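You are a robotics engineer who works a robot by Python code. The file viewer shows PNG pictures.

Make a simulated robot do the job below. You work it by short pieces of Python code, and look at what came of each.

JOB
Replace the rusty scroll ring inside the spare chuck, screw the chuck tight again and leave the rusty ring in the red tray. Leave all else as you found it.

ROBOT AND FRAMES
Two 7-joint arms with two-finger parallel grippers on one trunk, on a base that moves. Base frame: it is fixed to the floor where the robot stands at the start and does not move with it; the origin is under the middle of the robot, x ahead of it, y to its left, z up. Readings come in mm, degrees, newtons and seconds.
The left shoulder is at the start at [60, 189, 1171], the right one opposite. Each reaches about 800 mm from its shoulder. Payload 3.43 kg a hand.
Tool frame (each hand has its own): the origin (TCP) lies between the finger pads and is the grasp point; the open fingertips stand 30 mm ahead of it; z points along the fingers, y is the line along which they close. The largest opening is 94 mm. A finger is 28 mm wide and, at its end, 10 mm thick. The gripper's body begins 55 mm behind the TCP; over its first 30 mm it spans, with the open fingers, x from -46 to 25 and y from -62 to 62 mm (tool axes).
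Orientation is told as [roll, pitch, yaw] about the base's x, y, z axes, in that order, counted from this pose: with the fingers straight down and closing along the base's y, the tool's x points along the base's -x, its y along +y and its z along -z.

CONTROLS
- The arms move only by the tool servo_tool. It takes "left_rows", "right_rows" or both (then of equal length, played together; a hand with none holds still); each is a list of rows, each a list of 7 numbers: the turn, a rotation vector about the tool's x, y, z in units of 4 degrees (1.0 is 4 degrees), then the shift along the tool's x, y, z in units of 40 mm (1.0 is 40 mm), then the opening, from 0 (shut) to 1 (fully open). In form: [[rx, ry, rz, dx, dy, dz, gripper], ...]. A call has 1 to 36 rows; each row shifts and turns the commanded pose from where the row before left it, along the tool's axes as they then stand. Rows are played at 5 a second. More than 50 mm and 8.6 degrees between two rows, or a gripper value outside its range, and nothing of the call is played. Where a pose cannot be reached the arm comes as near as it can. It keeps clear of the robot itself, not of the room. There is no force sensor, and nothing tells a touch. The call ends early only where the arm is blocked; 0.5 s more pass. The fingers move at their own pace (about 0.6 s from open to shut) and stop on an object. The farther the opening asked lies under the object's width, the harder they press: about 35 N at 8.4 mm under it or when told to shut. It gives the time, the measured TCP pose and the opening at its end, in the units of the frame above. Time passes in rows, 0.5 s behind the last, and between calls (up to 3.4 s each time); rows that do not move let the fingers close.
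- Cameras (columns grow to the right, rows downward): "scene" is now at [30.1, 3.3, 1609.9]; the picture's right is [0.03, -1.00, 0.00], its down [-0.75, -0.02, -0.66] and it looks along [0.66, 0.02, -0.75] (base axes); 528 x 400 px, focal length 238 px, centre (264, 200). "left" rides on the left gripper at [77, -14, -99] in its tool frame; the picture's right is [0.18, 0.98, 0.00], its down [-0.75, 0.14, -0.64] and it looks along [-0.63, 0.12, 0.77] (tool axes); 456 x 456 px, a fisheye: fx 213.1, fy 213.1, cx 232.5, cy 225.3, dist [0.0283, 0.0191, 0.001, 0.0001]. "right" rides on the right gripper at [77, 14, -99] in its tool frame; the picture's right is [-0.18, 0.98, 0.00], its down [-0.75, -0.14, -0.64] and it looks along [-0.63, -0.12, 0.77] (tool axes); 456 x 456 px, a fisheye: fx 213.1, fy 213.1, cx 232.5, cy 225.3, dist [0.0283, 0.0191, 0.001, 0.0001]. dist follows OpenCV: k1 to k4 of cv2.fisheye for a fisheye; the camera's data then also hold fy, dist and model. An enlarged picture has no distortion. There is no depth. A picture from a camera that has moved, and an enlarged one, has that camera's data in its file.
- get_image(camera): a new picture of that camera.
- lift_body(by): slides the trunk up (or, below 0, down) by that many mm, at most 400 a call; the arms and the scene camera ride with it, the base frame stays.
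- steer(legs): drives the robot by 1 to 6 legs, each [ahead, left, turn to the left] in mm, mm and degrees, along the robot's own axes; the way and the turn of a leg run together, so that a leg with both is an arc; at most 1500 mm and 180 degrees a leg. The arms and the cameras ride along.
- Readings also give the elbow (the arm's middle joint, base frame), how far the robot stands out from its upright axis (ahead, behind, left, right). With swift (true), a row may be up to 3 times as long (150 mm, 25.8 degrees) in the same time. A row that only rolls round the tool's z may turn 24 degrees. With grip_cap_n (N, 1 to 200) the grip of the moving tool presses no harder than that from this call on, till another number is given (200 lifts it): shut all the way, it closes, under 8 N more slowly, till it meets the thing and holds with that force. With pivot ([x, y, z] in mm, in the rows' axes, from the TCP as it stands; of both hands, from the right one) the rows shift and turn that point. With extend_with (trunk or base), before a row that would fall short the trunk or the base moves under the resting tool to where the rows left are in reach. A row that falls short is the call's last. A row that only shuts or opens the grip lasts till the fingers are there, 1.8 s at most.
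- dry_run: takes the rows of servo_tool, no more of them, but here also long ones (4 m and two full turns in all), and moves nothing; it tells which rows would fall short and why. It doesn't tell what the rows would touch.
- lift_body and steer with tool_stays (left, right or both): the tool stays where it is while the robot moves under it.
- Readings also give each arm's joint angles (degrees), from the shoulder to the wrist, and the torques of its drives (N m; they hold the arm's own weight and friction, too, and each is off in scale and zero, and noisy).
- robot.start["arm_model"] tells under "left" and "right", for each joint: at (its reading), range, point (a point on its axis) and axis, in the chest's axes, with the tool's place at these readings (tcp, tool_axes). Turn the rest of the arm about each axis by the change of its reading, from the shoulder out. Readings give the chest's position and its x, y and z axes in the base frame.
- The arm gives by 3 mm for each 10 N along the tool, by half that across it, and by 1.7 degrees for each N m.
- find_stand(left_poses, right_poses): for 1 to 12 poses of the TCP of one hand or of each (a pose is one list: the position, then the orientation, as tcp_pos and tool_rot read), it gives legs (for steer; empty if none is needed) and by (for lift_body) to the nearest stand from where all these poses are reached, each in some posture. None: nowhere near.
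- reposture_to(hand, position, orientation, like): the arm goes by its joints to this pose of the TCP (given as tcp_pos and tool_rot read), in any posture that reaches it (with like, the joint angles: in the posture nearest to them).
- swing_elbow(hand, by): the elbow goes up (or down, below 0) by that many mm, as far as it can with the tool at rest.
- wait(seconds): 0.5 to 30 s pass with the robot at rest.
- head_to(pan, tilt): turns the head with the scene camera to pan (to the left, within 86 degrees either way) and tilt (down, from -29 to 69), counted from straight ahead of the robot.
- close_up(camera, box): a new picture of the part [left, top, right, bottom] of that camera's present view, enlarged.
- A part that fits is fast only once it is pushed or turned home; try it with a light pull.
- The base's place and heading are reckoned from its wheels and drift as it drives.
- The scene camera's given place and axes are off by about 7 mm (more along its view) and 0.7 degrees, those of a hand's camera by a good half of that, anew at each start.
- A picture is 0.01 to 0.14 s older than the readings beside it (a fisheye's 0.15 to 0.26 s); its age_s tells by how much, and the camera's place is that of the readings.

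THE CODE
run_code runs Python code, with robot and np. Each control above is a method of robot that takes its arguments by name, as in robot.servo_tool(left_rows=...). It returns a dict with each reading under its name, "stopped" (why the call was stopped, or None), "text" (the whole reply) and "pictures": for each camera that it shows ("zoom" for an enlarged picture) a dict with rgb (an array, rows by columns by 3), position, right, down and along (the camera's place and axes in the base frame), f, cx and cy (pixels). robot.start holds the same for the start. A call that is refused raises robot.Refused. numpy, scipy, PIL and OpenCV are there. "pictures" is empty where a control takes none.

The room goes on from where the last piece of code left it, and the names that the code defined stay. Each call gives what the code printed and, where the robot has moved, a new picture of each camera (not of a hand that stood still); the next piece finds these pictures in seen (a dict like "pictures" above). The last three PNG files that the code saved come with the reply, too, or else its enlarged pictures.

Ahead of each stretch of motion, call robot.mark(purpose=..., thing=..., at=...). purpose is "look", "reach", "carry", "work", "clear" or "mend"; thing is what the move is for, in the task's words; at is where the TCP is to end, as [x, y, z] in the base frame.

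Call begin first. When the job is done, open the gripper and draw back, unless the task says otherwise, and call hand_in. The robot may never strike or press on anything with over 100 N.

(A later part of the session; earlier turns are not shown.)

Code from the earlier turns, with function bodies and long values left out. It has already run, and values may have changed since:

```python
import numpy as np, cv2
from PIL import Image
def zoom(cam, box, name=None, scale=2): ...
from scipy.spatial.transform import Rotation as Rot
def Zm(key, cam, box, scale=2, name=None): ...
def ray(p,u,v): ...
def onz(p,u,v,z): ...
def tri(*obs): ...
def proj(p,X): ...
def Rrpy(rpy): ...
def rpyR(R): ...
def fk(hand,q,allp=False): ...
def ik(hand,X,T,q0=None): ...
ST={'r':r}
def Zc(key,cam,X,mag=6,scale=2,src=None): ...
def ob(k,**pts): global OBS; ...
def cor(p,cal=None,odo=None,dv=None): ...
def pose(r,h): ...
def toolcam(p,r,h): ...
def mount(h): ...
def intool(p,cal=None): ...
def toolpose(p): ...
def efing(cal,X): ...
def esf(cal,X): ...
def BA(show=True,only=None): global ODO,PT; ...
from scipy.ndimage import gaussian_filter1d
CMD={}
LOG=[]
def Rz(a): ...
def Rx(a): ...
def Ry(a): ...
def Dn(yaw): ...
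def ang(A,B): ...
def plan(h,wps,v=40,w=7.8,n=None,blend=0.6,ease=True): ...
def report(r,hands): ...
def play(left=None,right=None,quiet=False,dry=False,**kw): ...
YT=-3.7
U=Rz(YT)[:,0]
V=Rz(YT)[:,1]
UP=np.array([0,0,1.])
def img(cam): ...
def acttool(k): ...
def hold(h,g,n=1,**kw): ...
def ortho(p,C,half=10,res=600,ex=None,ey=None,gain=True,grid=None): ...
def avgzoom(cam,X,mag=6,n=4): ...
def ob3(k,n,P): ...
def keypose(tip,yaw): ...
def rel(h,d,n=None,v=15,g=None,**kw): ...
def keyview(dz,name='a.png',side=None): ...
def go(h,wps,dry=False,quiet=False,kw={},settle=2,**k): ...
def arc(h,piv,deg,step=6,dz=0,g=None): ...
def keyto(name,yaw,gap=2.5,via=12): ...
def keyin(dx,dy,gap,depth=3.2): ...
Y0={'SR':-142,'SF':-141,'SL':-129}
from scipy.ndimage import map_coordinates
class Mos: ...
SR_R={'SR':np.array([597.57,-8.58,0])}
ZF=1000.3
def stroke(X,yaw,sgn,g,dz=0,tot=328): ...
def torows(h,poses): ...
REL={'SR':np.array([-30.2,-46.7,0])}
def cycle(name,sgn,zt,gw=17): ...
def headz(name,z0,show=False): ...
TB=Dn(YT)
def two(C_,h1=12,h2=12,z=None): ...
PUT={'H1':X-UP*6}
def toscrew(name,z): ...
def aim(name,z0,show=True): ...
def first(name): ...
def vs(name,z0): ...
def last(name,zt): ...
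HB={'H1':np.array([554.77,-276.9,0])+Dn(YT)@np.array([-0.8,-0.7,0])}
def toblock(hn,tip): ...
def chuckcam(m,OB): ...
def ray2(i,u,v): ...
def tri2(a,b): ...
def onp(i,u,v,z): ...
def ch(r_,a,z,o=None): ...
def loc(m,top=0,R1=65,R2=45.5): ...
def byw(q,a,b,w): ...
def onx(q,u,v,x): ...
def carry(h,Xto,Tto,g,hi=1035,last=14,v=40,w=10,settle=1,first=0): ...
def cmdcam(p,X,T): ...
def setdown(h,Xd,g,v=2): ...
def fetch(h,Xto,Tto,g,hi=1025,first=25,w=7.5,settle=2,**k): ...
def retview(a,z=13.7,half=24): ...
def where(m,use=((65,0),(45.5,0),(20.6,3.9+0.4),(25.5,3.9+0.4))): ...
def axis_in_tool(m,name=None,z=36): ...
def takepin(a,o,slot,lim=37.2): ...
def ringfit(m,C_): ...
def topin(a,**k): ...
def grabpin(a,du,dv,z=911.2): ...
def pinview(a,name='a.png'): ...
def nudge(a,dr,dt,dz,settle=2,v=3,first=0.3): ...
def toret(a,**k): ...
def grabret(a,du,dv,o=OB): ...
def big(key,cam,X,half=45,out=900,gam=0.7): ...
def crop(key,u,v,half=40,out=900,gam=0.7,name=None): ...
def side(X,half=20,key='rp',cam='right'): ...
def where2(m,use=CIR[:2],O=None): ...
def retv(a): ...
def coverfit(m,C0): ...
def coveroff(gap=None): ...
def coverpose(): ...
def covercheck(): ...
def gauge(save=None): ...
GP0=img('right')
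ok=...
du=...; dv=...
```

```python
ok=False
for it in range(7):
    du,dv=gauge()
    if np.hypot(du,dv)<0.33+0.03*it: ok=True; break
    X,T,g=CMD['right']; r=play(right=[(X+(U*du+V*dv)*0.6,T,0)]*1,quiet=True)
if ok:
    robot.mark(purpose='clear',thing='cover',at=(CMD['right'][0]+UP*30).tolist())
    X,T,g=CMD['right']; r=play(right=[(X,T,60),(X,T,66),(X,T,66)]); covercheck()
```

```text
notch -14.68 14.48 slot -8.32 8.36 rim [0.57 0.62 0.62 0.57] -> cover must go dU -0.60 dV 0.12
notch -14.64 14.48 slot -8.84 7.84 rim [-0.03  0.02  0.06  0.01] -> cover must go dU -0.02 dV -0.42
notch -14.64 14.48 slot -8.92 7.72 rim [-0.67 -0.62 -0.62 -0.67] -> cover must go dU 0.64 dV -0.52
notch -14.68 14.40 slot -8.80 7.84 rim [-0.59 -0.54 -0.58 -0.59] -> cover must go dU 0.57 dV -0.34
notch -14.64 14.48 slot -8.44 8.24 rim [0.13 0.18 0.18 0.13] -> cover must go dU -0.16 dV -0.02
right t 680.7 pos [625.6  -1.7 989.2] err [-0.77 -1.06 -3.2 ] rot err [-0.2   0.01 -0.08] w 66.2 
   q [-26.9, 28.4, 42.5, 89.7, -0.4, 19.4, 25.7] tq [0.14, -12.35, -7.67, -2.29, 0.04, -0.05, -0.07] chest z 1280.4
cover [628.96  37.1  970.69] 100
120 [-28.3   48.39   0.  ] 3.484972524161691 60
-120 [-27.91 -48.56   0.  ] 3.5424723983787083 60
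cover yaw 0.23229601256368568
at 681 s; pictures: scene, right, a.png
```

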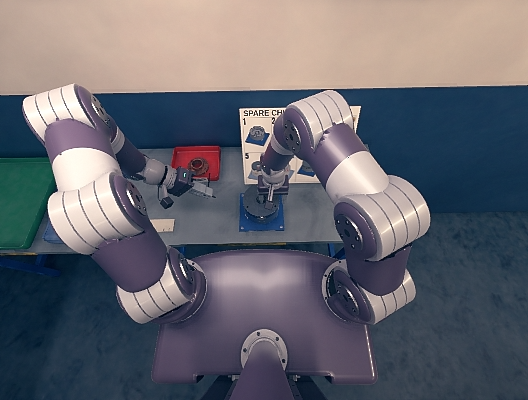

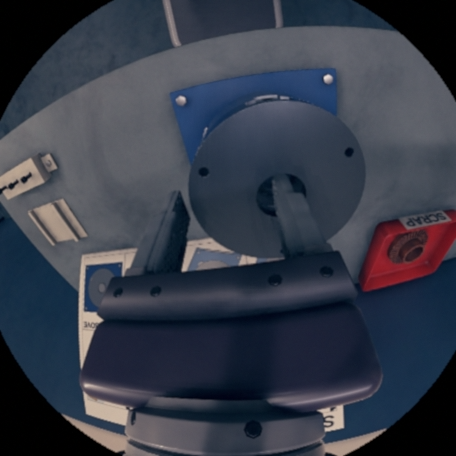

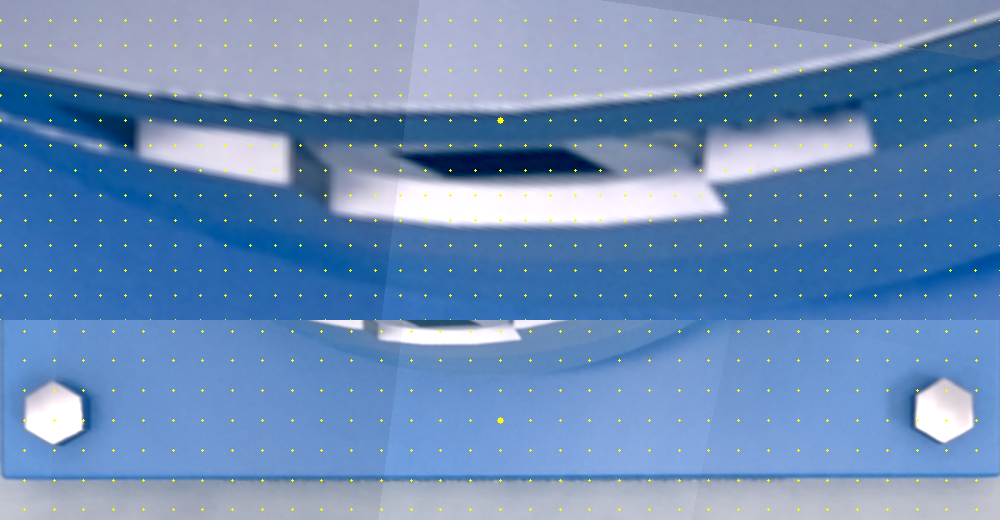

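```python
print(HB, REL, ZF)
def tohead(hn,first=26):
    Xg=PUT[hn]; X,T,g0=CMD['right']; y0=rpyR(T)[2]; y0=(y0+170)%360-170
    robot.mark(purpose='reach',thing='screw, in the block',at=Xg.tolist())
    p=plan('right',[(X+UP*first,T,g0,10),(X+UP*(first+12)+[-5,-25,0],Dn(y0+(YT-y0)*0.12),g0*0.7+6),(np.array([582,-150,1022.]),Dn(y0+(YT-y0)*0.62),20),(Xg+[0,8,50],Dn(YT+(y0-YT)*0.06),20),(Xg+UP*20,TB,20,25),(Xg+UP*10,TB,20,8)],w=15,v=38,blend=0.45); p+=[p[-1]]*2
    assert play(right=p,dry=True)
    r=play(right=p); return headview()
def headview(z=35.3):
    m=Mos('right',mag=5); a=m.ortho([0,0,z],14,700,ex=[1,0,0],ey=[0,-1,0],base=False,grid=1,circles=(4.8,)); b=m.ortho([0,0,z+18],14,700,ex=[1,0,0],ey=[0,-1,0],base=False,grid=1,circles=(3.5,))
    Image.fromarray(np.hstack([a,b])).save('a.png'); return m
m=tohead('H1')
```

```text
{'H1': array([ 555.52, -277.65,    0.  ]), 'H2': array([ 553.02, -317.6 ,    0.  ]), 'H3': array([ 550.52, -357.55,    0.  ])} {'SR': array([-30.2, -46.7,   0. ]), 'SF': array([55.78, -3.61, -0.  ]), 'SL': array([-24.77,  50.11,   0.  ])} 1000.3
dry 17 every row is in reach
right t 684.8 pos [ 553.6 -278.2  931.9] err [-1.17 -1.29 -0.4 ] rot err [-0.1   0.01  0.2 ] w 19.9 
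   q [23.4, 30.8, 51.1, 93.9, -0.9, 4.0, -24.1] tq [-0.15, -11.38, -6.09, -0.94, 0.0, -0.07, -0.02] chest z 1281.1
at 685 s; pictures: scene, right, a.png
```

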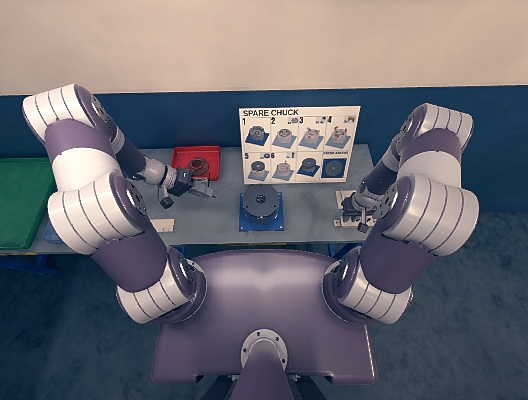

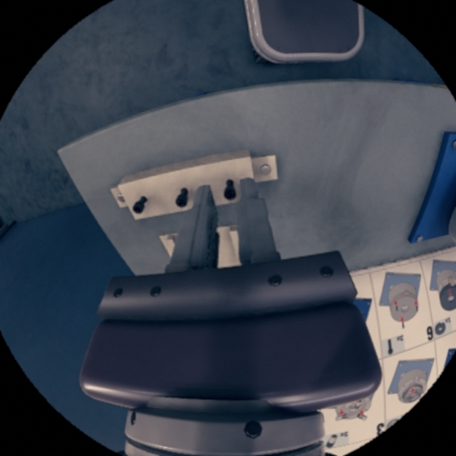

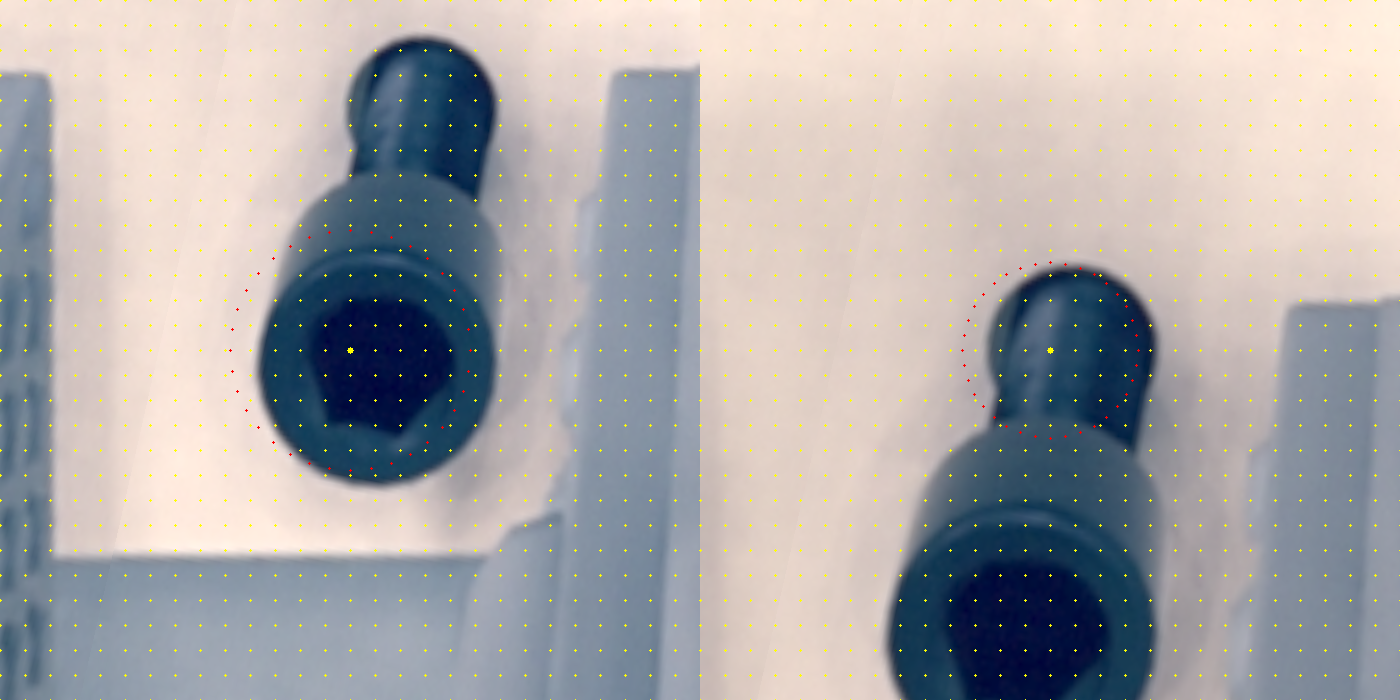

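```python
def takescrew(name,dx,dy,gap=4.5,hn=None):
    X,T,_=CMD['right']; Xg=X+T@[dx,dy,10]
    p=plan('right',[(Xg+UP*6,T,18,4),(Xg,T,17,4)],blend=0,ease=False)
    r=play(right=p+[p[-1],(Xg,T,0)]); assert 7.5<r['right_gripper_width']<10.5
    y=Y0[name]+328; Xs=SR_R[name]+UP*(969+58.3+gap)
    robot.mark(purpose='carry',thing='screw, into its hole in the cover',at=(SR_R[name]+UP*1004).tolist())
    yy=lambda f:Dn(YT+(y-YT)*f)
    p=plan('right',[(Xg+UP*20,T,0,8),(Xg+UP*60+[0,10,0],yy(0.07),0,30),(np.array([582,-170,1035.]),yy(0.33),0),((np.array([582,-170,1035.])+Xs)/2*[1,1,0]+UP*1050,yy(0.66),0),(Xs+UP*14+[0,-6,0],yy(0.95),0),(Xs+UP*4,yy(1),0,10),(Xs,yy(1),0,4)],w=14,v=36,blend=0.45); p+=[p[-1]]*2
    assert play(right=p,dry=True)
    r=play(right=p); return tipview(name)
def tipview(name,zt=58.3):
    m=Mos('right',mag=5); O=np.array([628.4,38.5,969.3]); c,Rr,_,nr=m.circle(O,64.9,3,angs=np.arange(0,360,3)); cam=m.cam0(); c=cam+(c-cam)*64.9/Rr
    a={'SR':-120,'SF':0,'SL':120}[name]; h=ch(56,a,0,c); ht=m.T.T@(h-m.X); print('cover centre',c,nr,'hole in tool',ht)
    A=m.ortho([0,0,ht[2]],10,600,ex=[1,0,0],ey=[0,-1,0],base=False,grid=1,circles=(3.5,))
    Bm=m.ortho([0,0,zt],10,600,ex=[1,0,0],ey=[0,-1,0],base=False,grid=1,circles=(3.0,))
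    Image.fromarray(np.hstack([A,Bm])).save('a.png')
    p0=img('left'); u,v=proj(cor(p0),h+[2.5,-2.5,0]+UP*12)[0]; p=dict(zoom('left',[u-30,v-30,u+30,v+30])); p['cam']='left'; q=cor(p); C_=h+[2.5,-2.5,12]; d=C_-q['position']; d[2]=0; d/=np.linalg.norm(d)
    Image.fromarray(ortho(q,C_,26,780,ex=UP,ey=np.cross(UP,d),grid=2)).save('b.png'); print('side view right is',-np.cross(UP,d),'in tool',m.T.T@-np.cross(UP,d))
    return m,ht
m,ht=takescrew('SR',-0.5,1.0)
```

```text
right t 686.3 pos [ 553.5 -277.1  921.8] err [-1.83 -1.15 -0.5 ] rot err [-0.09  0.11 -0.1 ] w 8.7 
   q [23.0, 32.9, 51.5, 92.2, -1.9, 3.4, -22.5] tq [0.01, -11.43, -6.46, -1.27, 0.03, 0.05, -0.04] chest z 1281.1
dry 22 every row is in reach
Traceback (most recent call last):
  File "code152", line 20, in <module>
    m,ht=takescrew('SR',-0.5,1.0)
         ~~~~~~~~~^^^^^^^^^^^^^^^
  File "code152", line 10, in takescrew
    r=play(right=p); return tipview(name)
  File "code16", line 54, in play
    r=robot.servo_tool(**{h+'_rows':torows(h,p[i:i+36]) for h,p in pl.items()},**kw)
Refused: row 5 steps farther than a row can; nothing moved
at 686 s; pictures: scene, right
```

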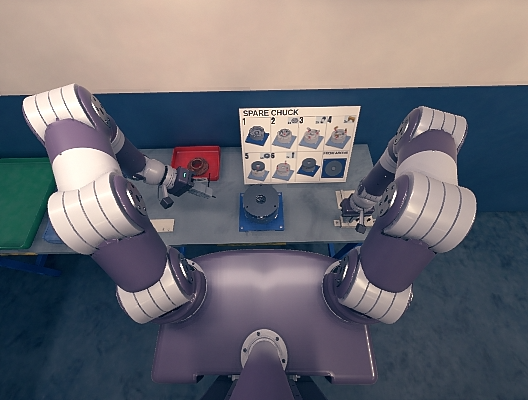

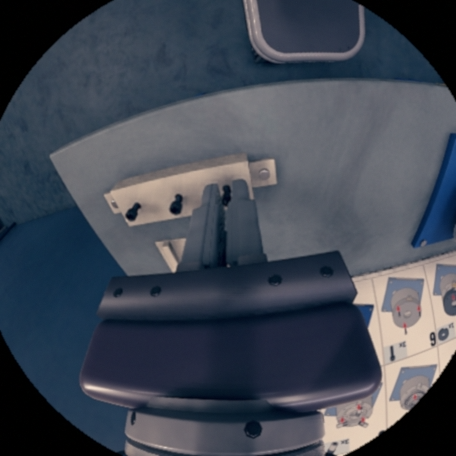

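```python
def carryscrew(name,gap=4.5):
    Xg,T,_=CMD['right']; y=Y0[name]+328; Xs=SR_R[name]+UP*(969+58.3+gap)
    robot.mark(purpose='carry',thing='screw, into its hole in the cover',at=(SR_R[name]+UP*1004).tolist())
    yy=lambda f:Dn(YT+(y-YT)*f)
    p=plan('right',[(Xg+UP*20,T,0,8),(Xg+UP*60+[0,10,0],yy(0.07),0,30),(np.array([582,-170,1035.]),yy(0.33),0),((np.array([582,-170,1035.])+Xs)/2*[1,1,0]+UP*1050,yy(0.66),0),(Xs+UP*14+[0,-6,0],yy(0.95),0),(Xs+UP*4,yy(1),0,10),(Xs,yy(1),0,4)],w=14,v=36,blend=0.45); p+=[p[-1]]*2
    assert play(right=p,dry=True)
    r=play(right=p,swift=True); return tipview(name)
def takescrew(name,dx,dy):
    X,T,_=CMD['right']; Xg=X+T@[dx,dy,10]
    p=plan('right',[(Xg+UP*6,T,18,4),(Xg,T,17,4)],blend=0,ease=False)
    r=play(right=p+[p[-1],(Xg,T,0)]); assert 7.5<r['right_gripper_width']<10.5
    return carryscrew(name)
m,ht=carryscrew('SR')
```

```text
dry 22 every row is in reach
right t 691.5 pos [ 596.2   -9.4 1029.6] err [-1.4 -1.6 -2.2] rot err [ 0.07  0.31 -0.1 ] w 8.7 
   q [-27.4, 19.6, 40.6, 100.5, 0.3, 19.5, -163.9] tq [0.23, -10.79, -7.42, -2.33, -0.06, 0.02, 0.0] chest z 1280.6
cover centre [627.73  38.5  970.49] 83 hole in tool [-0.96  0.19 61.31]
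side view right is [-1.   -0.09  0.  ] in tool [-1.   -0.02  0.  ]
at 692 s; pictures: scene, right, a.png, b.png
```

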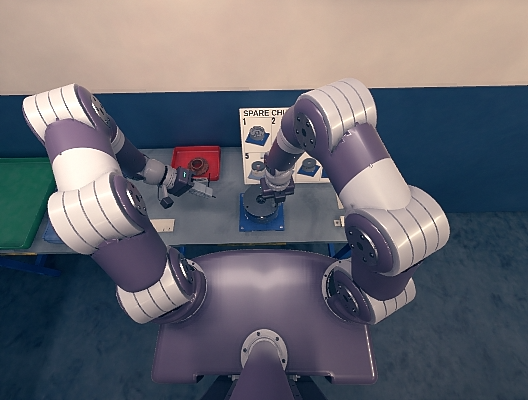

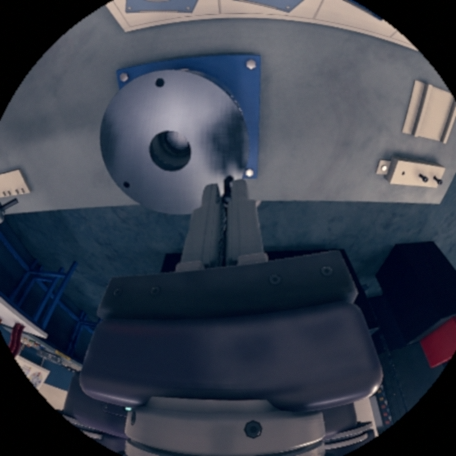

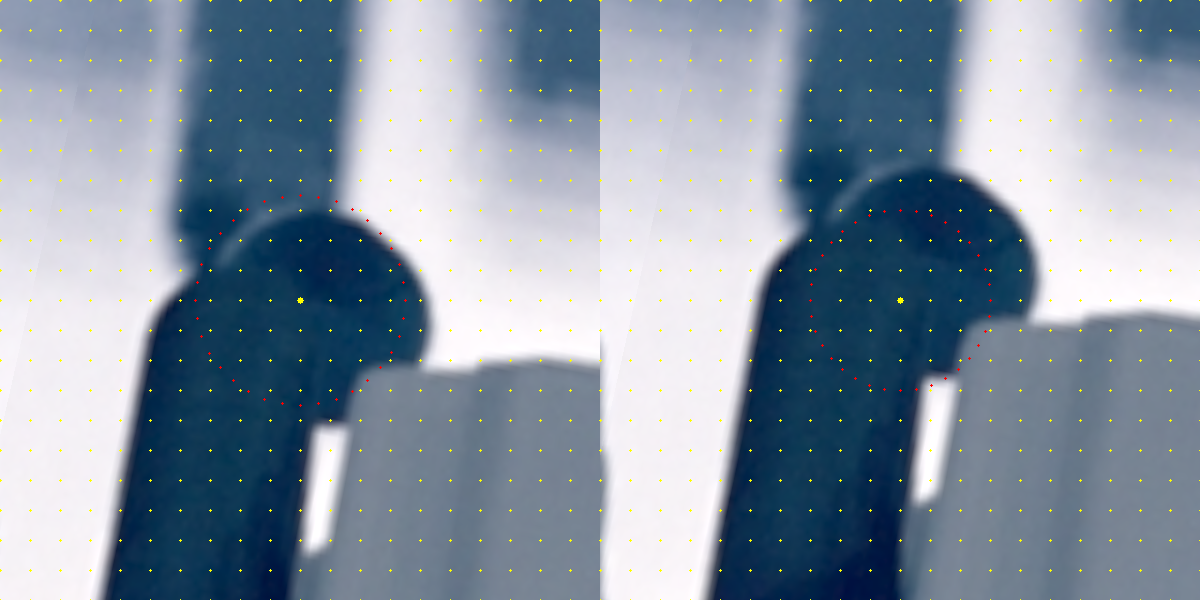

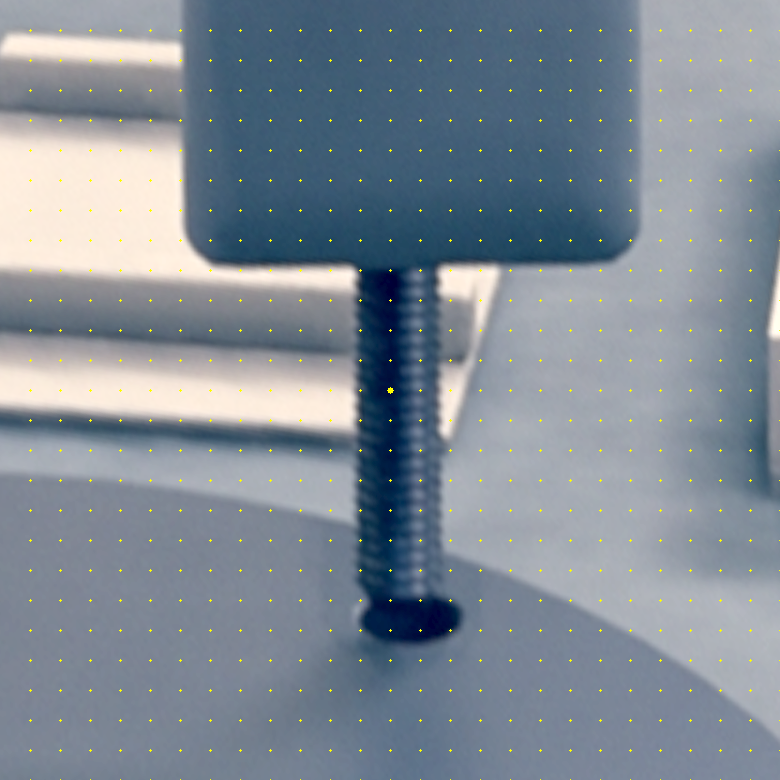

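```python
def shank(m,zs=(42,45,48,51,54,57),x0=0.0):
    out=[]
    for z in zs:
        ys=np.arange(-7,6,0.04); P=np.stack(np.broadcast_arrays(x0+np.linspace(-0.4,0.4,5)[:,None],ys[None,:],z),-1); I=m.sample(P,base=False).mean(2).mean(0)
        g=gaussian_filter1d(I,2.5,order=1); l=ys[np.where(ys<0,g,0).argmin()]; k=(ys>l+4.6)&(ys<l+6.6); rr=ys[np.where(k,g,0).argmax()]
        out.append((z,l,rr)); print(z,'%.2f %.2f centre %.2f width %.2f'%(l,rr,(l+rr)/2,rr-l))
    return np.array(out)
s_=shank(m)
Image.fromarray(m.ortho([-3,0,45],16,800,ex=[1,0,0],ey=[0,-1,0],base=False,grid=1)).save('a.png')
```

```text
42 -3.92 1.84 centre -1.04 width 5.76
45 -4.08 1.60 centre -1.24 width 5.68
48 -4.24 1.64 centre -1.30 width 5.88
51 -4.40 1.48 centre -1.46 width 5.88
54 -4.56 1.28 centre -1.64 width 5.84
57 -4.68 0.96 centre -1.86 width 5.64
at 692 s; pictures: a.png
```

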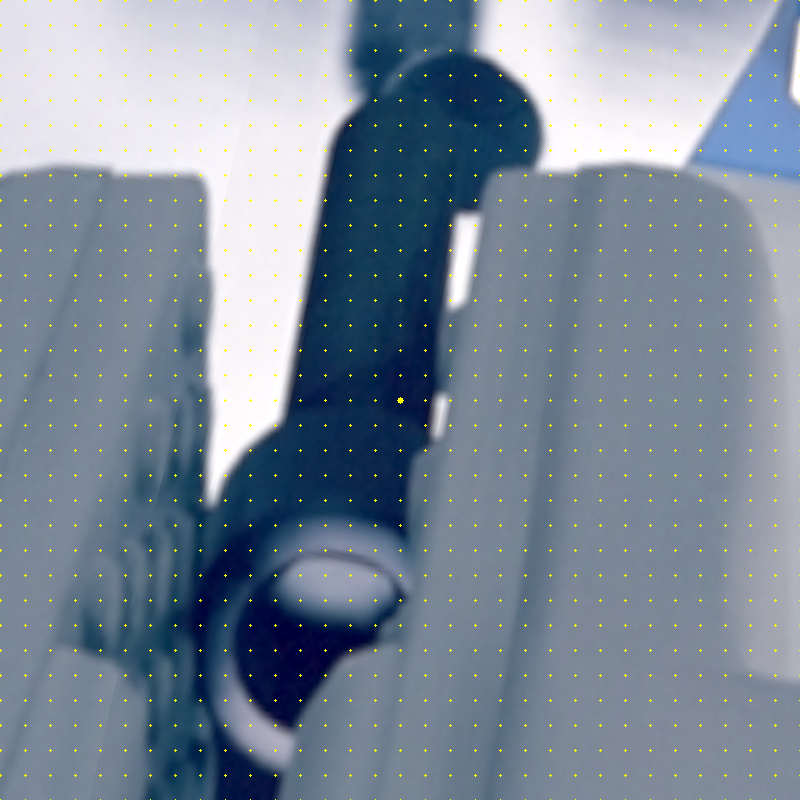

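```python
def screwto(tip,dvec,shift,down):
    """tip and axis of the screw in the tool; shift is in the present tool's axes"""
    X,T,g=CMD['right']; tip=np.array(tip,float); d=np.array(dvec,float); d/=np.linalg.norm(d)
    w=T@d; ax=np.cross(w,-UP); T2=Rot.from_rotvec(ax/np.linalg.norm(ax)*np.arcsin(np.linalg.norm(ax))).as_matrix()@T if np.linalg.norm(ax)>1e-5 else T
    s=T@np.array([shift[0],shift[1],0]); s[2]=0; c=X+T@tip+s
    return go('right',[(c-UP*down*0.3-T2@tip,T2,0,2.5),(c-UP*down-T2@tip,T2,0,2)],blend=0,ease=False)
def tipview2(name,tip):
    m=Mos('right',mag=5); O=np.array([628.4,38.5,969.8]); c,Rr,_,nr=m.circle(O,64.9,3,angs=np.arange(0,360,3)); cam=m.cam0(); c=cam+(c-cam)*64.9/Rr
    a={'SR':-120,'SF':0,'SL':120}[name]; h=ch(56,a,0,c); tp=m.X+m.T@np.array(tip); ex=m.T[:,0]*[1,1,0]; ex/=np.linalg.norm(ex); ey=np.cross(UP,ex)
    print('cover centre',c,nr,'hole - tip (x,y of tool, gap)',(h-tp)@ex,-(h-tp)@ey,tp[2]-h[2])
    C_=tp.copy(); C_[2]=h[2]
    A=m.ortho(C_,10,600,ex=ex,ey=ey,grid=1,circles=(3.5,))
    p0=img('left'); u,v=proj(cor(p0),h+[2.5,-2.5,0]+UP*4)[0]; p=dict(zoom('left',[u-20,v-20,u+20,v+20])); p['cam']='left'; q=cor(p); C2=h+[2.0,-2.5,1]; d=C2-q['position']; d[2]=0; d/=np.linalg.norm(d)
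    Image.fromarray(np.hstack([A,ortho(q,C2,12,600,ex=UP,ey=np.cross(UP,d),grid=1)])).save('a.png'); print('side view right in tool',m.T.T@-np.cross(UP,d)); return m
TIP=[0.1,-1.87,58.3]; DV_=[-0.005,-0.05,1]
screwto(TIP,DV_,[-0.55,2.45],2.0); m=tipview2('SR',TIP)
```

```text
right t 692.4 pos [ 596.9   -8.1 1027.1] err [ 0.19 -0.67 -2.72] rot err [-0.22 -0.14 -0.21] w 8.7 
   q [-29.5, 20.0, 40.9, 100.0, -8.8, 20.0, -153.2] tq [0.16, -11.33, -7.51, -2.22, 0.02, 0.01, -0.07] chest z 1280.6
cover centre [627.63  38.72 970.94] 93 hole - tip (x,y of tool, gap) -0.5931762779484386 -0.61865518293097 0.5617466076309938
side view right in tool [-1.   -0.02 -0.01]
at 692 s; pictures: scene, right, a.png
```

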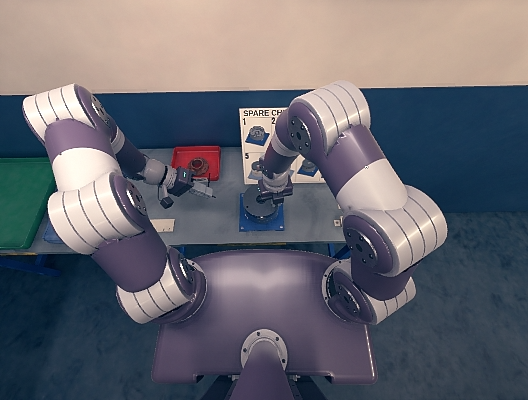

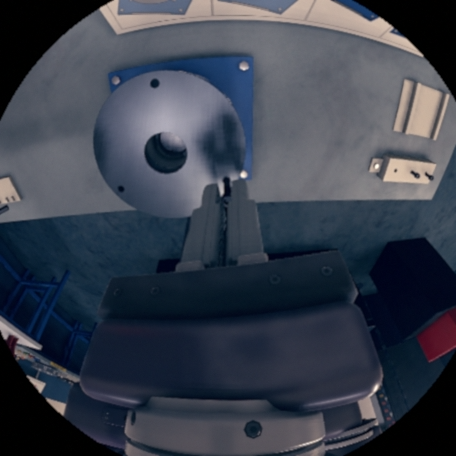

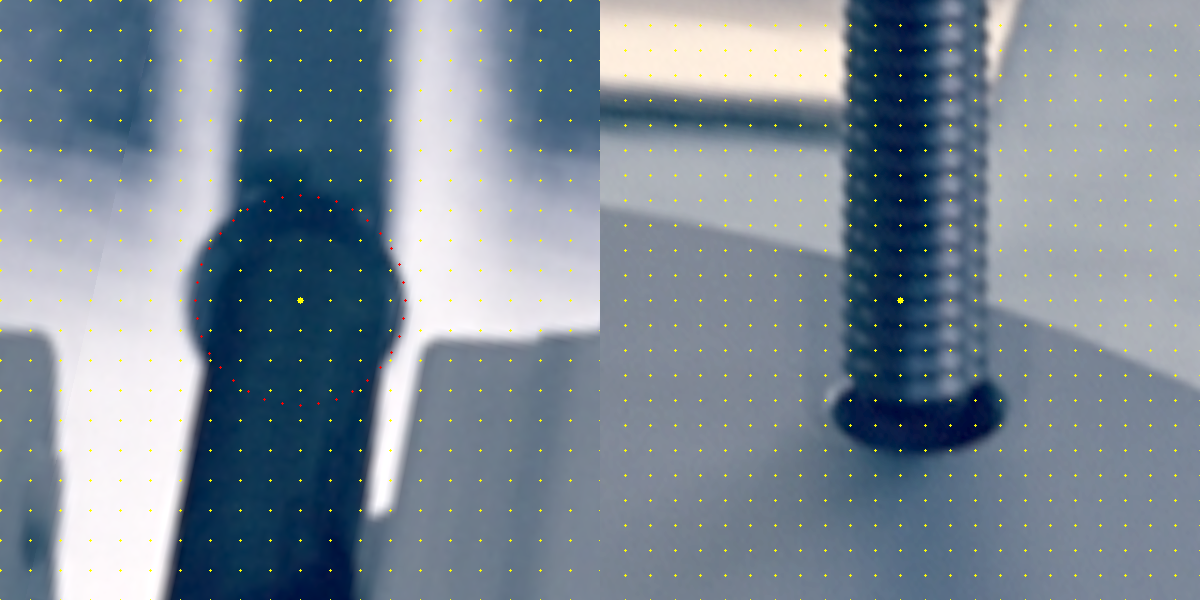

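```python
def coverc(m):
    O=np.array([628.4,38.5,969.8]); c,Rr,_,nr=m.circle(O,64.9,3,angs=np.arange(0,360,3)); cam=m.cam0(); return cam+(c-cam)*64.9/Rr
def depth(name,tip=None):
    m=Mos('right',mag=4); c=coverc(m); a={'SR':-120,'SF':0,'SL':120}[name]; h=ch(56,a,0,c); tp=m.X+m.T@np.array(TIP if tip is None else tip)
    print('cover centre',c,'tip below cover top %.2f'%(c[2]-tp[2]),'hole - tip',(h-tp)[:2])
    p0=img('left'); u,v=proj(cor(p0),h+[2.5,-2.5,0]+UP*4)[0]; p=dict(zoom('left',[u-22,v-22,u+22,v+22])); p['cam']='left'; q=cor(p); C2=h+[2.0,-2.5,3]; d=C2-q['position']; d[2]=0; d/=np.linalg.norm(d)
    Image.fromarray(ortho(q,C2,18,720,ex=UP,ey=np.cross(UP,d),grid=1)).save('b.png'); return m,c
X,T,g=CMD['right']
go('right',[(X-UP*3,T,0,2),(X-UP*20,T,0,5),(X-UP*24.5,T,0,2)],blend=0,ease=False); m,c=depth('SR')
```

```text
right t 694.5 pos [ 594.1   -6.8 1002.9] err [-2.61  0.63 -2.42] rot err [-0.22 -0.14 -0.11] w 8.7 
   q [-29.6, 23.6, 42.5, 97.8, -10.1, 17.0, -151.7] tq [0.24, -10.39, -7.07, -1.77, 0.08, 0.16, -0.07] chest z 1280.6
cover centre [627.83  38.03 970.36] tip below cover top 23.36 hole - tip [-0.45 -0.14]
at 695 s; pictures: scene, right, b.png
```

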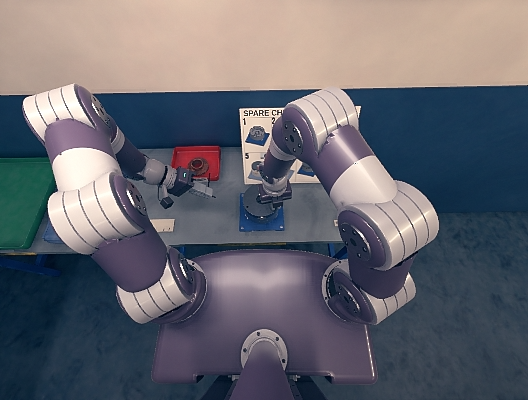

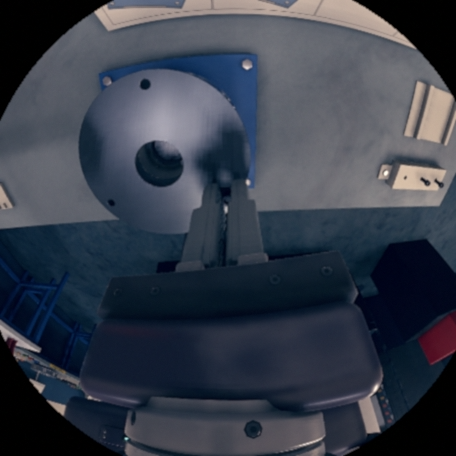

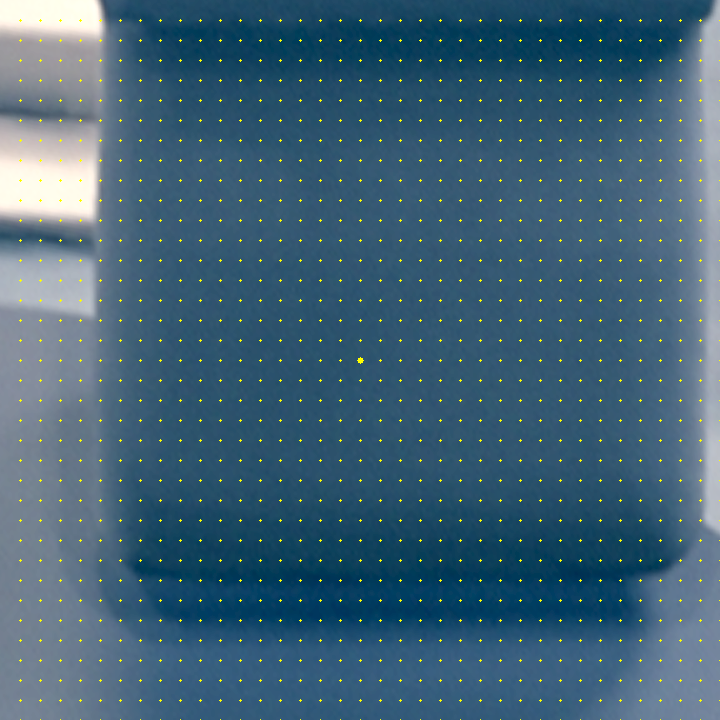

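```python
def firstturn(name,z):
    robot.mark(purpose='work',thing='screw, turned in by hand',at=(SR_R[name]+UP*ZF).tolist())
    y=Y0[name]+328; X0=SR_R[name]+UP*z
    p=plan('right',[(X0,Dn(y),0,2)],w=1.5,ease=False)
    p2,X1,y1=stroke(X0,y,-1,0,-0.9)
    r=play(right=p+p2+[p2[-1]]); return play(right=[(X1,Dn(y1),17)]*2,quiet=True)
def headcheck(name,z0=9):
    m=Mos('right',mag=5); c=coverc(m); a={'SR':-120,'SF':0,'SL':120}[name]; h=ch(56,a,0,c); cam=m.cam0(); v=h-cam; an=np.degrees(np.arctan2(v[1],v[0]))
    hh,R_,sd,n=m.circle(h+UP*z0,4.75,1.6,angs=an+np.arange(-85,86,5),sign=1)
    e=(h-cam)*[1,1,0]; e/=np.linalg.norm(e); s=((h-cam)@e)/((hh-cam)@e); P=cam+(hh-cam)*s
    print('cover',c,'head top over cover %.2f'%(P[2]-c[2]),'R %.2f n %d'%(R_*s,n),'across %.2f'%((P-h)@np.cross(UP,e)))
    A=m.ortho(P,9,540,grid=1,circles=(4.8,))
    p0=img('left'); u,v=proj(cor(p0),h+[2.5,-2.5,0]+UP*4)[0]; p=dict(zoom('left',[u-22,v-22,u+22,v+22])); p['cam']='left'; q=cor(p); C2=h+[2.0,-2.5,3]; d=C2-q['position']; d[2]=0; d/=np.linalg.norm(d)
    Image.fromarray(np.hstack([A,ortho(q,C2,18,540,ex=UP,ey=np.cross(UP,d),grid=2)])).save('a.png'); return P[2]-c[2]
SR_R['SR']=np.array([597.4,-8.0,0])
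firstturn('SR',1004.3); headcheck('SR',8.6)
```

```text
right t 698.3 pos [ 596.6   -9.2 1000.3] err [-0.8 -1.2 -3.1] rot err [-0.06  0.08 -0.2 ] w 8.7 
   q [-27.4, 24.1, 41.7, 98.7, 0.3, 15.6, 164.4] tq [0.26, -10.77, -6.59, -1.57, -0.16, 0.03, -0.08] chest z 1280.6
cover [627.84  38.75 970.16] head top over cover 7.97 R 4.85 n 30 across 0.06
at 699 s; pictures: scene, right, a.png
```

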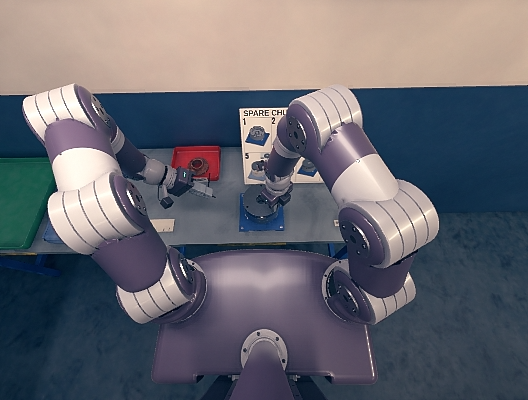

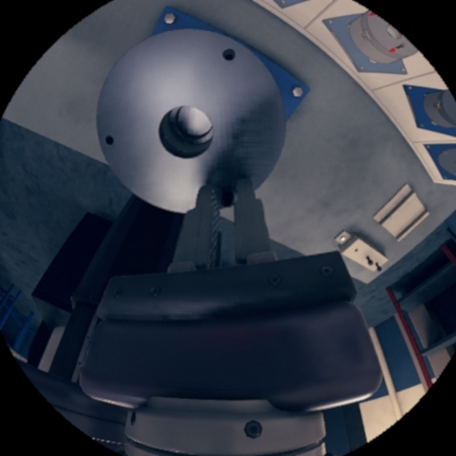

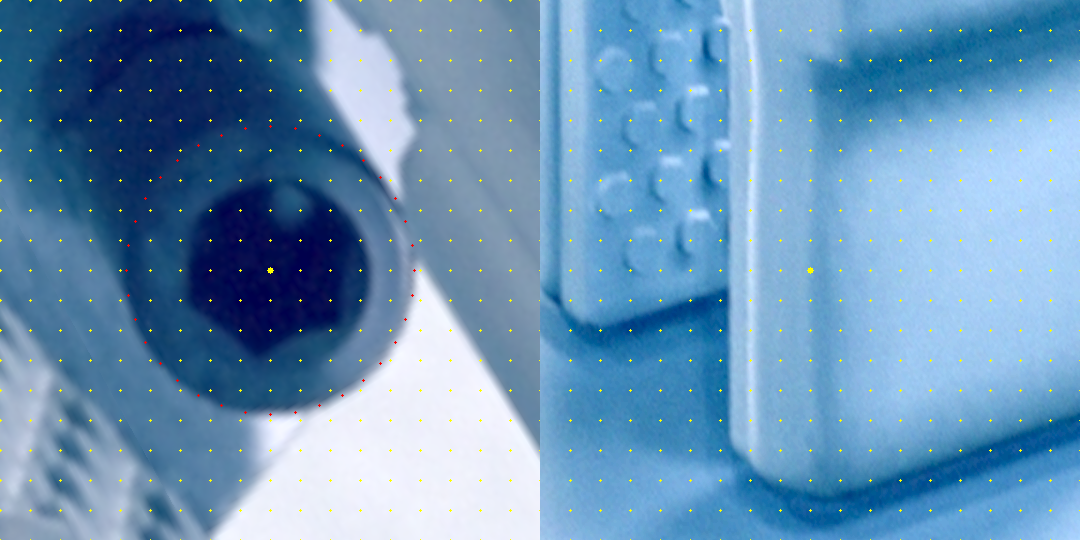

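```python
def turnin(name,zt,tot=328,gw=17,feed=0.9):
    X,T,_=CMD['right']; yb=Y0[name]; ya=yb+tot
    p,_,_=stroke(X,yb,1,gw,tot=tot); Xg=SR_R[name]+UP*zt; p[-1]=(Xg,p[-1][1],gw)
    p2,X1,y1=stroke(Xg,ya,-1,0,-feed*tot/328,tot=tot)
    r=play(right=p+[(Xg,Dn(ya),0)]+p2)
    return play(right=[(X1,Dn(y1),gw)]*2,quiet=True)
turnin('SR',1003.2); headcheck('SR',7.2)
```

```text
right t 706.2 pos [ 597.5   -9.5 1000.3] err [ 0.1 -1.5 -2. ] rot err [-0.12  0.16 -0.2 ] w 8.9 
   q [-27.5, 23.6, 42.3, 98.2, 0.1, 16.0, 164.4] tq [-0.02, -11.58, -7.99, -2.05, -0.13, -0.11, -0.04] chest z 1278.3
cover [627.57  38.31 969.65] head top over cover 7.20 R 4.85 n 29 across -0.10
at 707 s; pictures: scene, a.png
```

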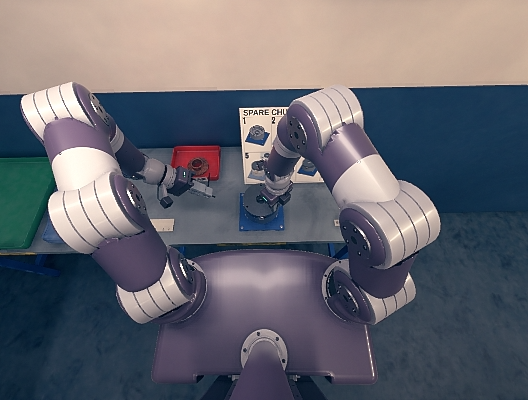

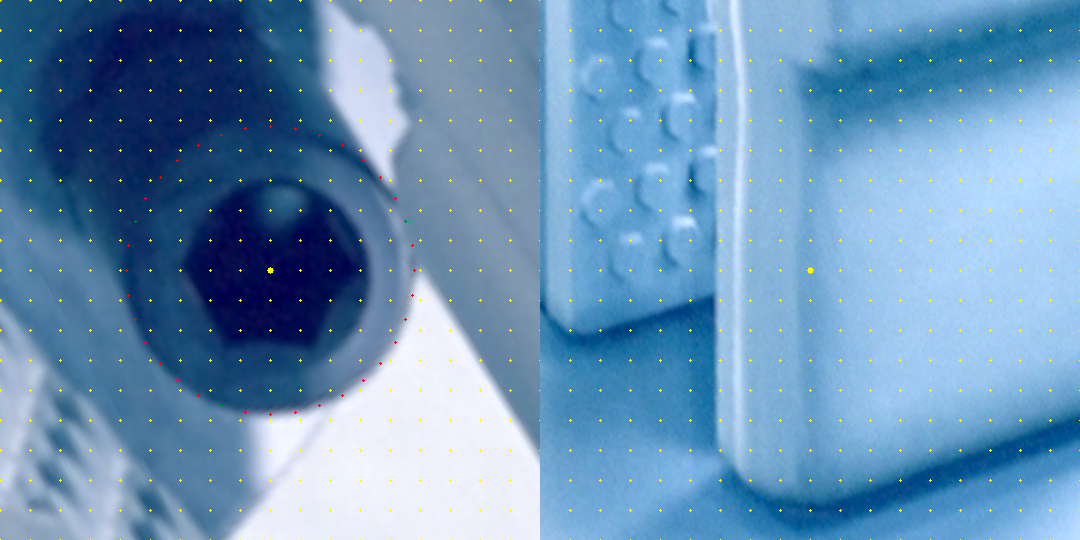

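```python
print(CMD['right'][0],rpyR(CMD['right'][1]),CMD['right'][2]); print(CMD['left'][0],CMD['left'][2]); print(ST['r']['time_s'],len(LOG))
headcheck('SR',7.2)
```

```text
[ 597.4   -8.  1002.3] [   0.    0. -142.] 17
[ 640.  225. 1045.] 0
706.9 211
cover [627.57  38.3  969.65] head top over cover 7.76 R 4.47 n 30 across -0.33
at 707 s; pictures: a.png
```

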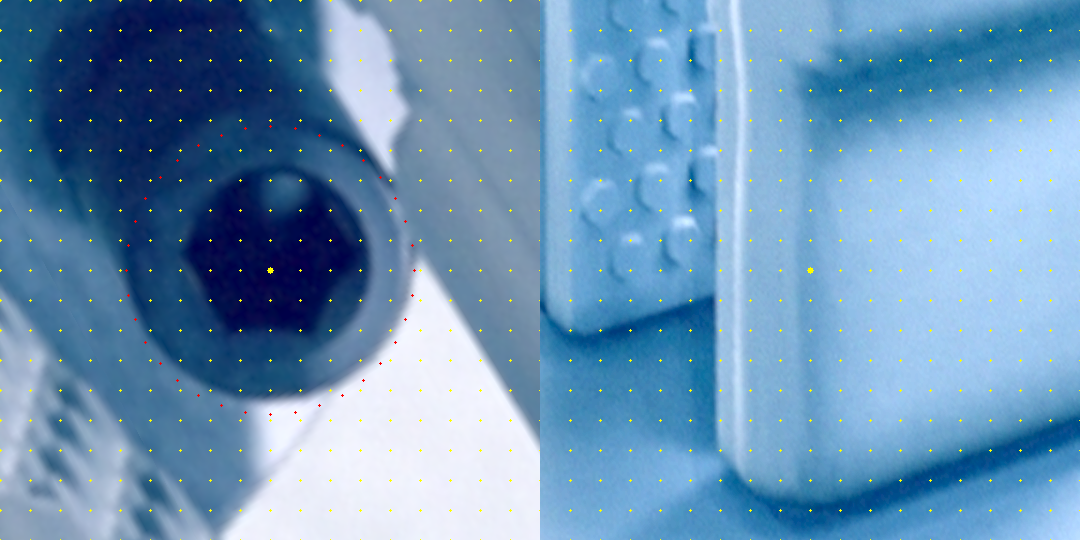

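```python
def headcheck(name,z0=9):
    m=Mos('right',mag=5); c=coverc(m); a={'SR':-120,'SF':0,'SL':120}[name]; h=ch(56,a,0,c); cam=m.cam0(); v=h-cam; an=np.degrees(np.arctan2(v[1],v[0]))
    # circle of known radius fitted to the far edge of the head
    P0,S=m.edges(h+UP*z0,4.8,1.6,angs=an+np.arange(-80,81,4),sign=1); best=None
    for dx in np.arange(-1.6,1.6,0.04):
        for dy in np.arange(-1.6,1.6,0.04):
            e=np.abs(np.linalg.norm(P0[:,:2]-(h[:2]+[dx,dy]),axis=1)-4.83); s=np.minimum(e,0.2).sum()
            if best is None or s<best[0]: best=(s,dx,dy,(e<0.15).sum())
    hh=h+[best[1],best[2],z0]
    e=(h-cam)*[1,1,0]; e/=np.linalg.norm(e); s=((h-cam)@e)/((hh-cam)@e); P=cam+(hh-cam)*s
    print('cover',c,'head top over cover %.2f'%(P[2]-c[2]),'n %d'%best[3],'across %.2f'%((P-h)@np.cross(UP,e)))
    A=m.ortho(P,9,540,grid=1,circles=(4.8,))
    p0=img('left'); u,v=proj(cor(p0),h+[2.5,-2.5,0]+UP*4)[0]; p=dict(zoom('left',[u-22,v-22,u+22,v+22])); p['cam']='left'; q=cor(p); C2=h+[2.0,-2.5,3]; d=C2-q['position']; d[2]=0; d/=np.linalg.norm(d)
    Image.fromarray(np.hstack([A,ortho(q,C2,18,540,ex=UP,ey=np.cross(UP,d),grid=2)])).save('a.png'); return P[2]-c[2]
headcheck('SR',7.2)
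robot.mark(purpose='work',thing='screw, turned in by hand',at=(SR_R['SR']+UP*1001.4).tolist())
turnin('SR',1002.3); headcheck('SR',6.4)
```

```text
cover [627.57  38.31 969.66] head top over cover 7.26 n 35 across -0.11
right t 714.1 pos [ 598.    -9.1 1000.2] err [ 0.6 -1.1 -1.2] rot err [ 0.16  0.12 -0.2 ] w 8.7 
   q [-27.4, 24.3, 41.2, 98.9, 0.3, 15.6, 164.1] tq [1.14, -10.38, -6.87, -2.12, -0.18, 0.15, -0.02] chest z 1277.2
STOPPED stopped in row 2 (right hand): the arm was blocked; the commanded pose is now the measured one
time_s: 714.8
left_tcp_pos: [636.7, 224.3, 1045.5]
left_tool_rot: [-45.0, 0.1, -3.7]
left_gripper_width: 4.3
left_joint angles: [26.9, 33.5, 31.7, 100.7, 53.8, 52.3, -73.7]
left_joint torques: [0.07, -8.58, -7.9, -1.55, 0.15, 0.94, -0.04]
left_elbow: [551.8, 334.0, 1448.6]
right_tcp_pos: [597.8, -9.5, 1000.1]
right_tool_rot: [0.0, 0.0, -142.2]
right_gripper_width: 23.2
right_joint angles: [-27.4, 24.2, 41.2, 99.0, 0.1, 15.6, 164.5]
right_joint torques: [0.12, -11.22, -7.05, -2.13, 0.03, -0.09, -0.08]
right_elbow: [496.6, -49.4, 1456.1]
right joints allow a turn about the tool's z of: [0.0, -330.0]
trunk travel left (down, up): [-850.0, 140.0]
robot x, y, heading: [247.7, 55.3, -5.0]
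stands out: [448.0, 262.0, 402.0, 276.0]
chest position: [249.4, 59.8, 1278.7]
chest axes: [[0.996, -0.0895, -0.0016], [0.0895, 0.996, -0.001], [0.0017, 0.0009, 1.0]]
head pan, tilt: [0.1, 63.9]
stopped in row 2 (right hand): the arm was blocked; the commanded pose is now the measured one
right t 714.8 pos [ 597.8   -9.5 1000.1] err [ 0.4 -1.5 -1.3] rot err [ 0.   0.  -0.2] w 23.2 
   q [-27.4, 24.2, 41.2, 99.0, 0.1, 15.6, 164.5] tq [0.12, -11.22, -7.05, -2.13, 0.03, -0.09, -0.08] chest z 1278.7
Traceback (most recent call last):
  File "code160", line 17, in <module>
    turnin('SR',1002.3); headcheck('SR',6.4)
    ~~~~~~^^^^^^^^^^^^^
  File "code158", line 6, in turnin
    return play(right=[(X1,Dn(y1),gw)]*2,quiet=True)
  File "code16", line 58, in play
    print('STOPPED',r['stopped']); print(r['text']); report(r,pl); raise RuntimeError('stopped')
                                                                   ^^^^^^^^^^^^^^^^^^^^^^^^^^^^^
RuntimeError: stopped
at 715 s; pictures: scene, right, a.png
```

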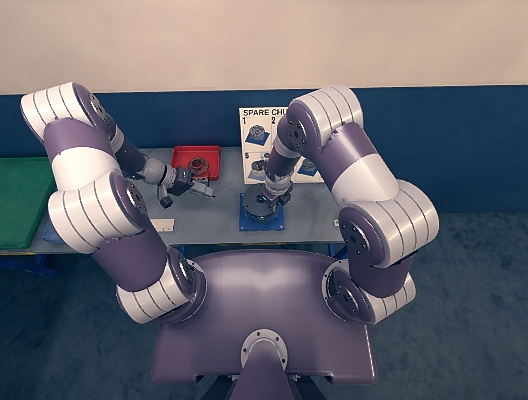

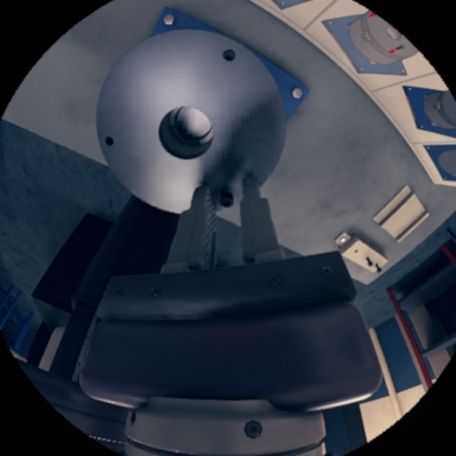

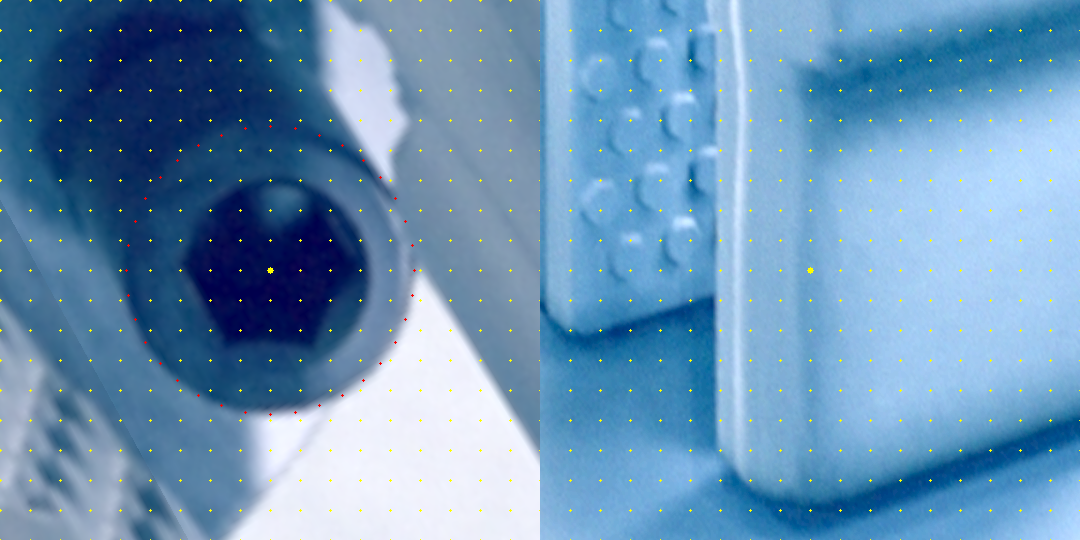

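```python
r=ST['r']; Xm,Tm=pose(r,'right'); CMDold=list(CMD['right']); CMD['right']=[Xm.copy(),Dn(-142.2),23.2]
print([j['range'] for j in robot.start['arm_model']['right']['joints']] if 'joints' in robot.start['arm_model']['right'] else robot.start['arm_model']['right'])
headcheck('SR',6.4)
print(robot.dry_run(right_rows=[[0,0,0,0,0,-0.1,0.2]],left_rows=[[0,0,0,0,0,0,0]])['text'])
```

```text
{'at': [-12.85, 0.16, 10.78, 127.04, -0.01, 42.03, 12.86], 'range': [[-129.0, 129.0], [-18.0, 155.0], [-26.0, 95.0], [2.0, 147.0], [-164.0, 164.0], [-115.0, 55.0], [-172.0, 172.0]], 'point': [[58.8, -189.1, -99.6], [58.7, -189.1, 0.4], [59.0, -189.1, 159.2], [121.4, -174.8, 308.5], [203.0, -156.2, 267.5], [323.2, -128.8, 131.0], [323.2, -128.8, 61.0]], 'axis': [[0.0011, 0.0003, -1.0], [-0.2224, 0.975, 0.0], [-0.2224, 0.975, 0.0], [-0.2224, 0.975, 0.0], [0.6534, 0.1491, -0.7422], [-0.2225, 0.9749, -0.0001], [0.001, 0.0001, -1.0]], 'slides': [False, False, False, False, False, False, False], 'tcp': [323.4, -128.8, -74.0], 'tool_axes': [[-1.0, 0.0, -0.001], [0.0, 1.0, 0.0001], [0.001, 0.0001, -1.0]]}
cover [628.12  36.85 967.78] head top over cover 7.38 n 41 across -0.75
every row is in reach
at 715 s; pictures: scene, a.png
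```

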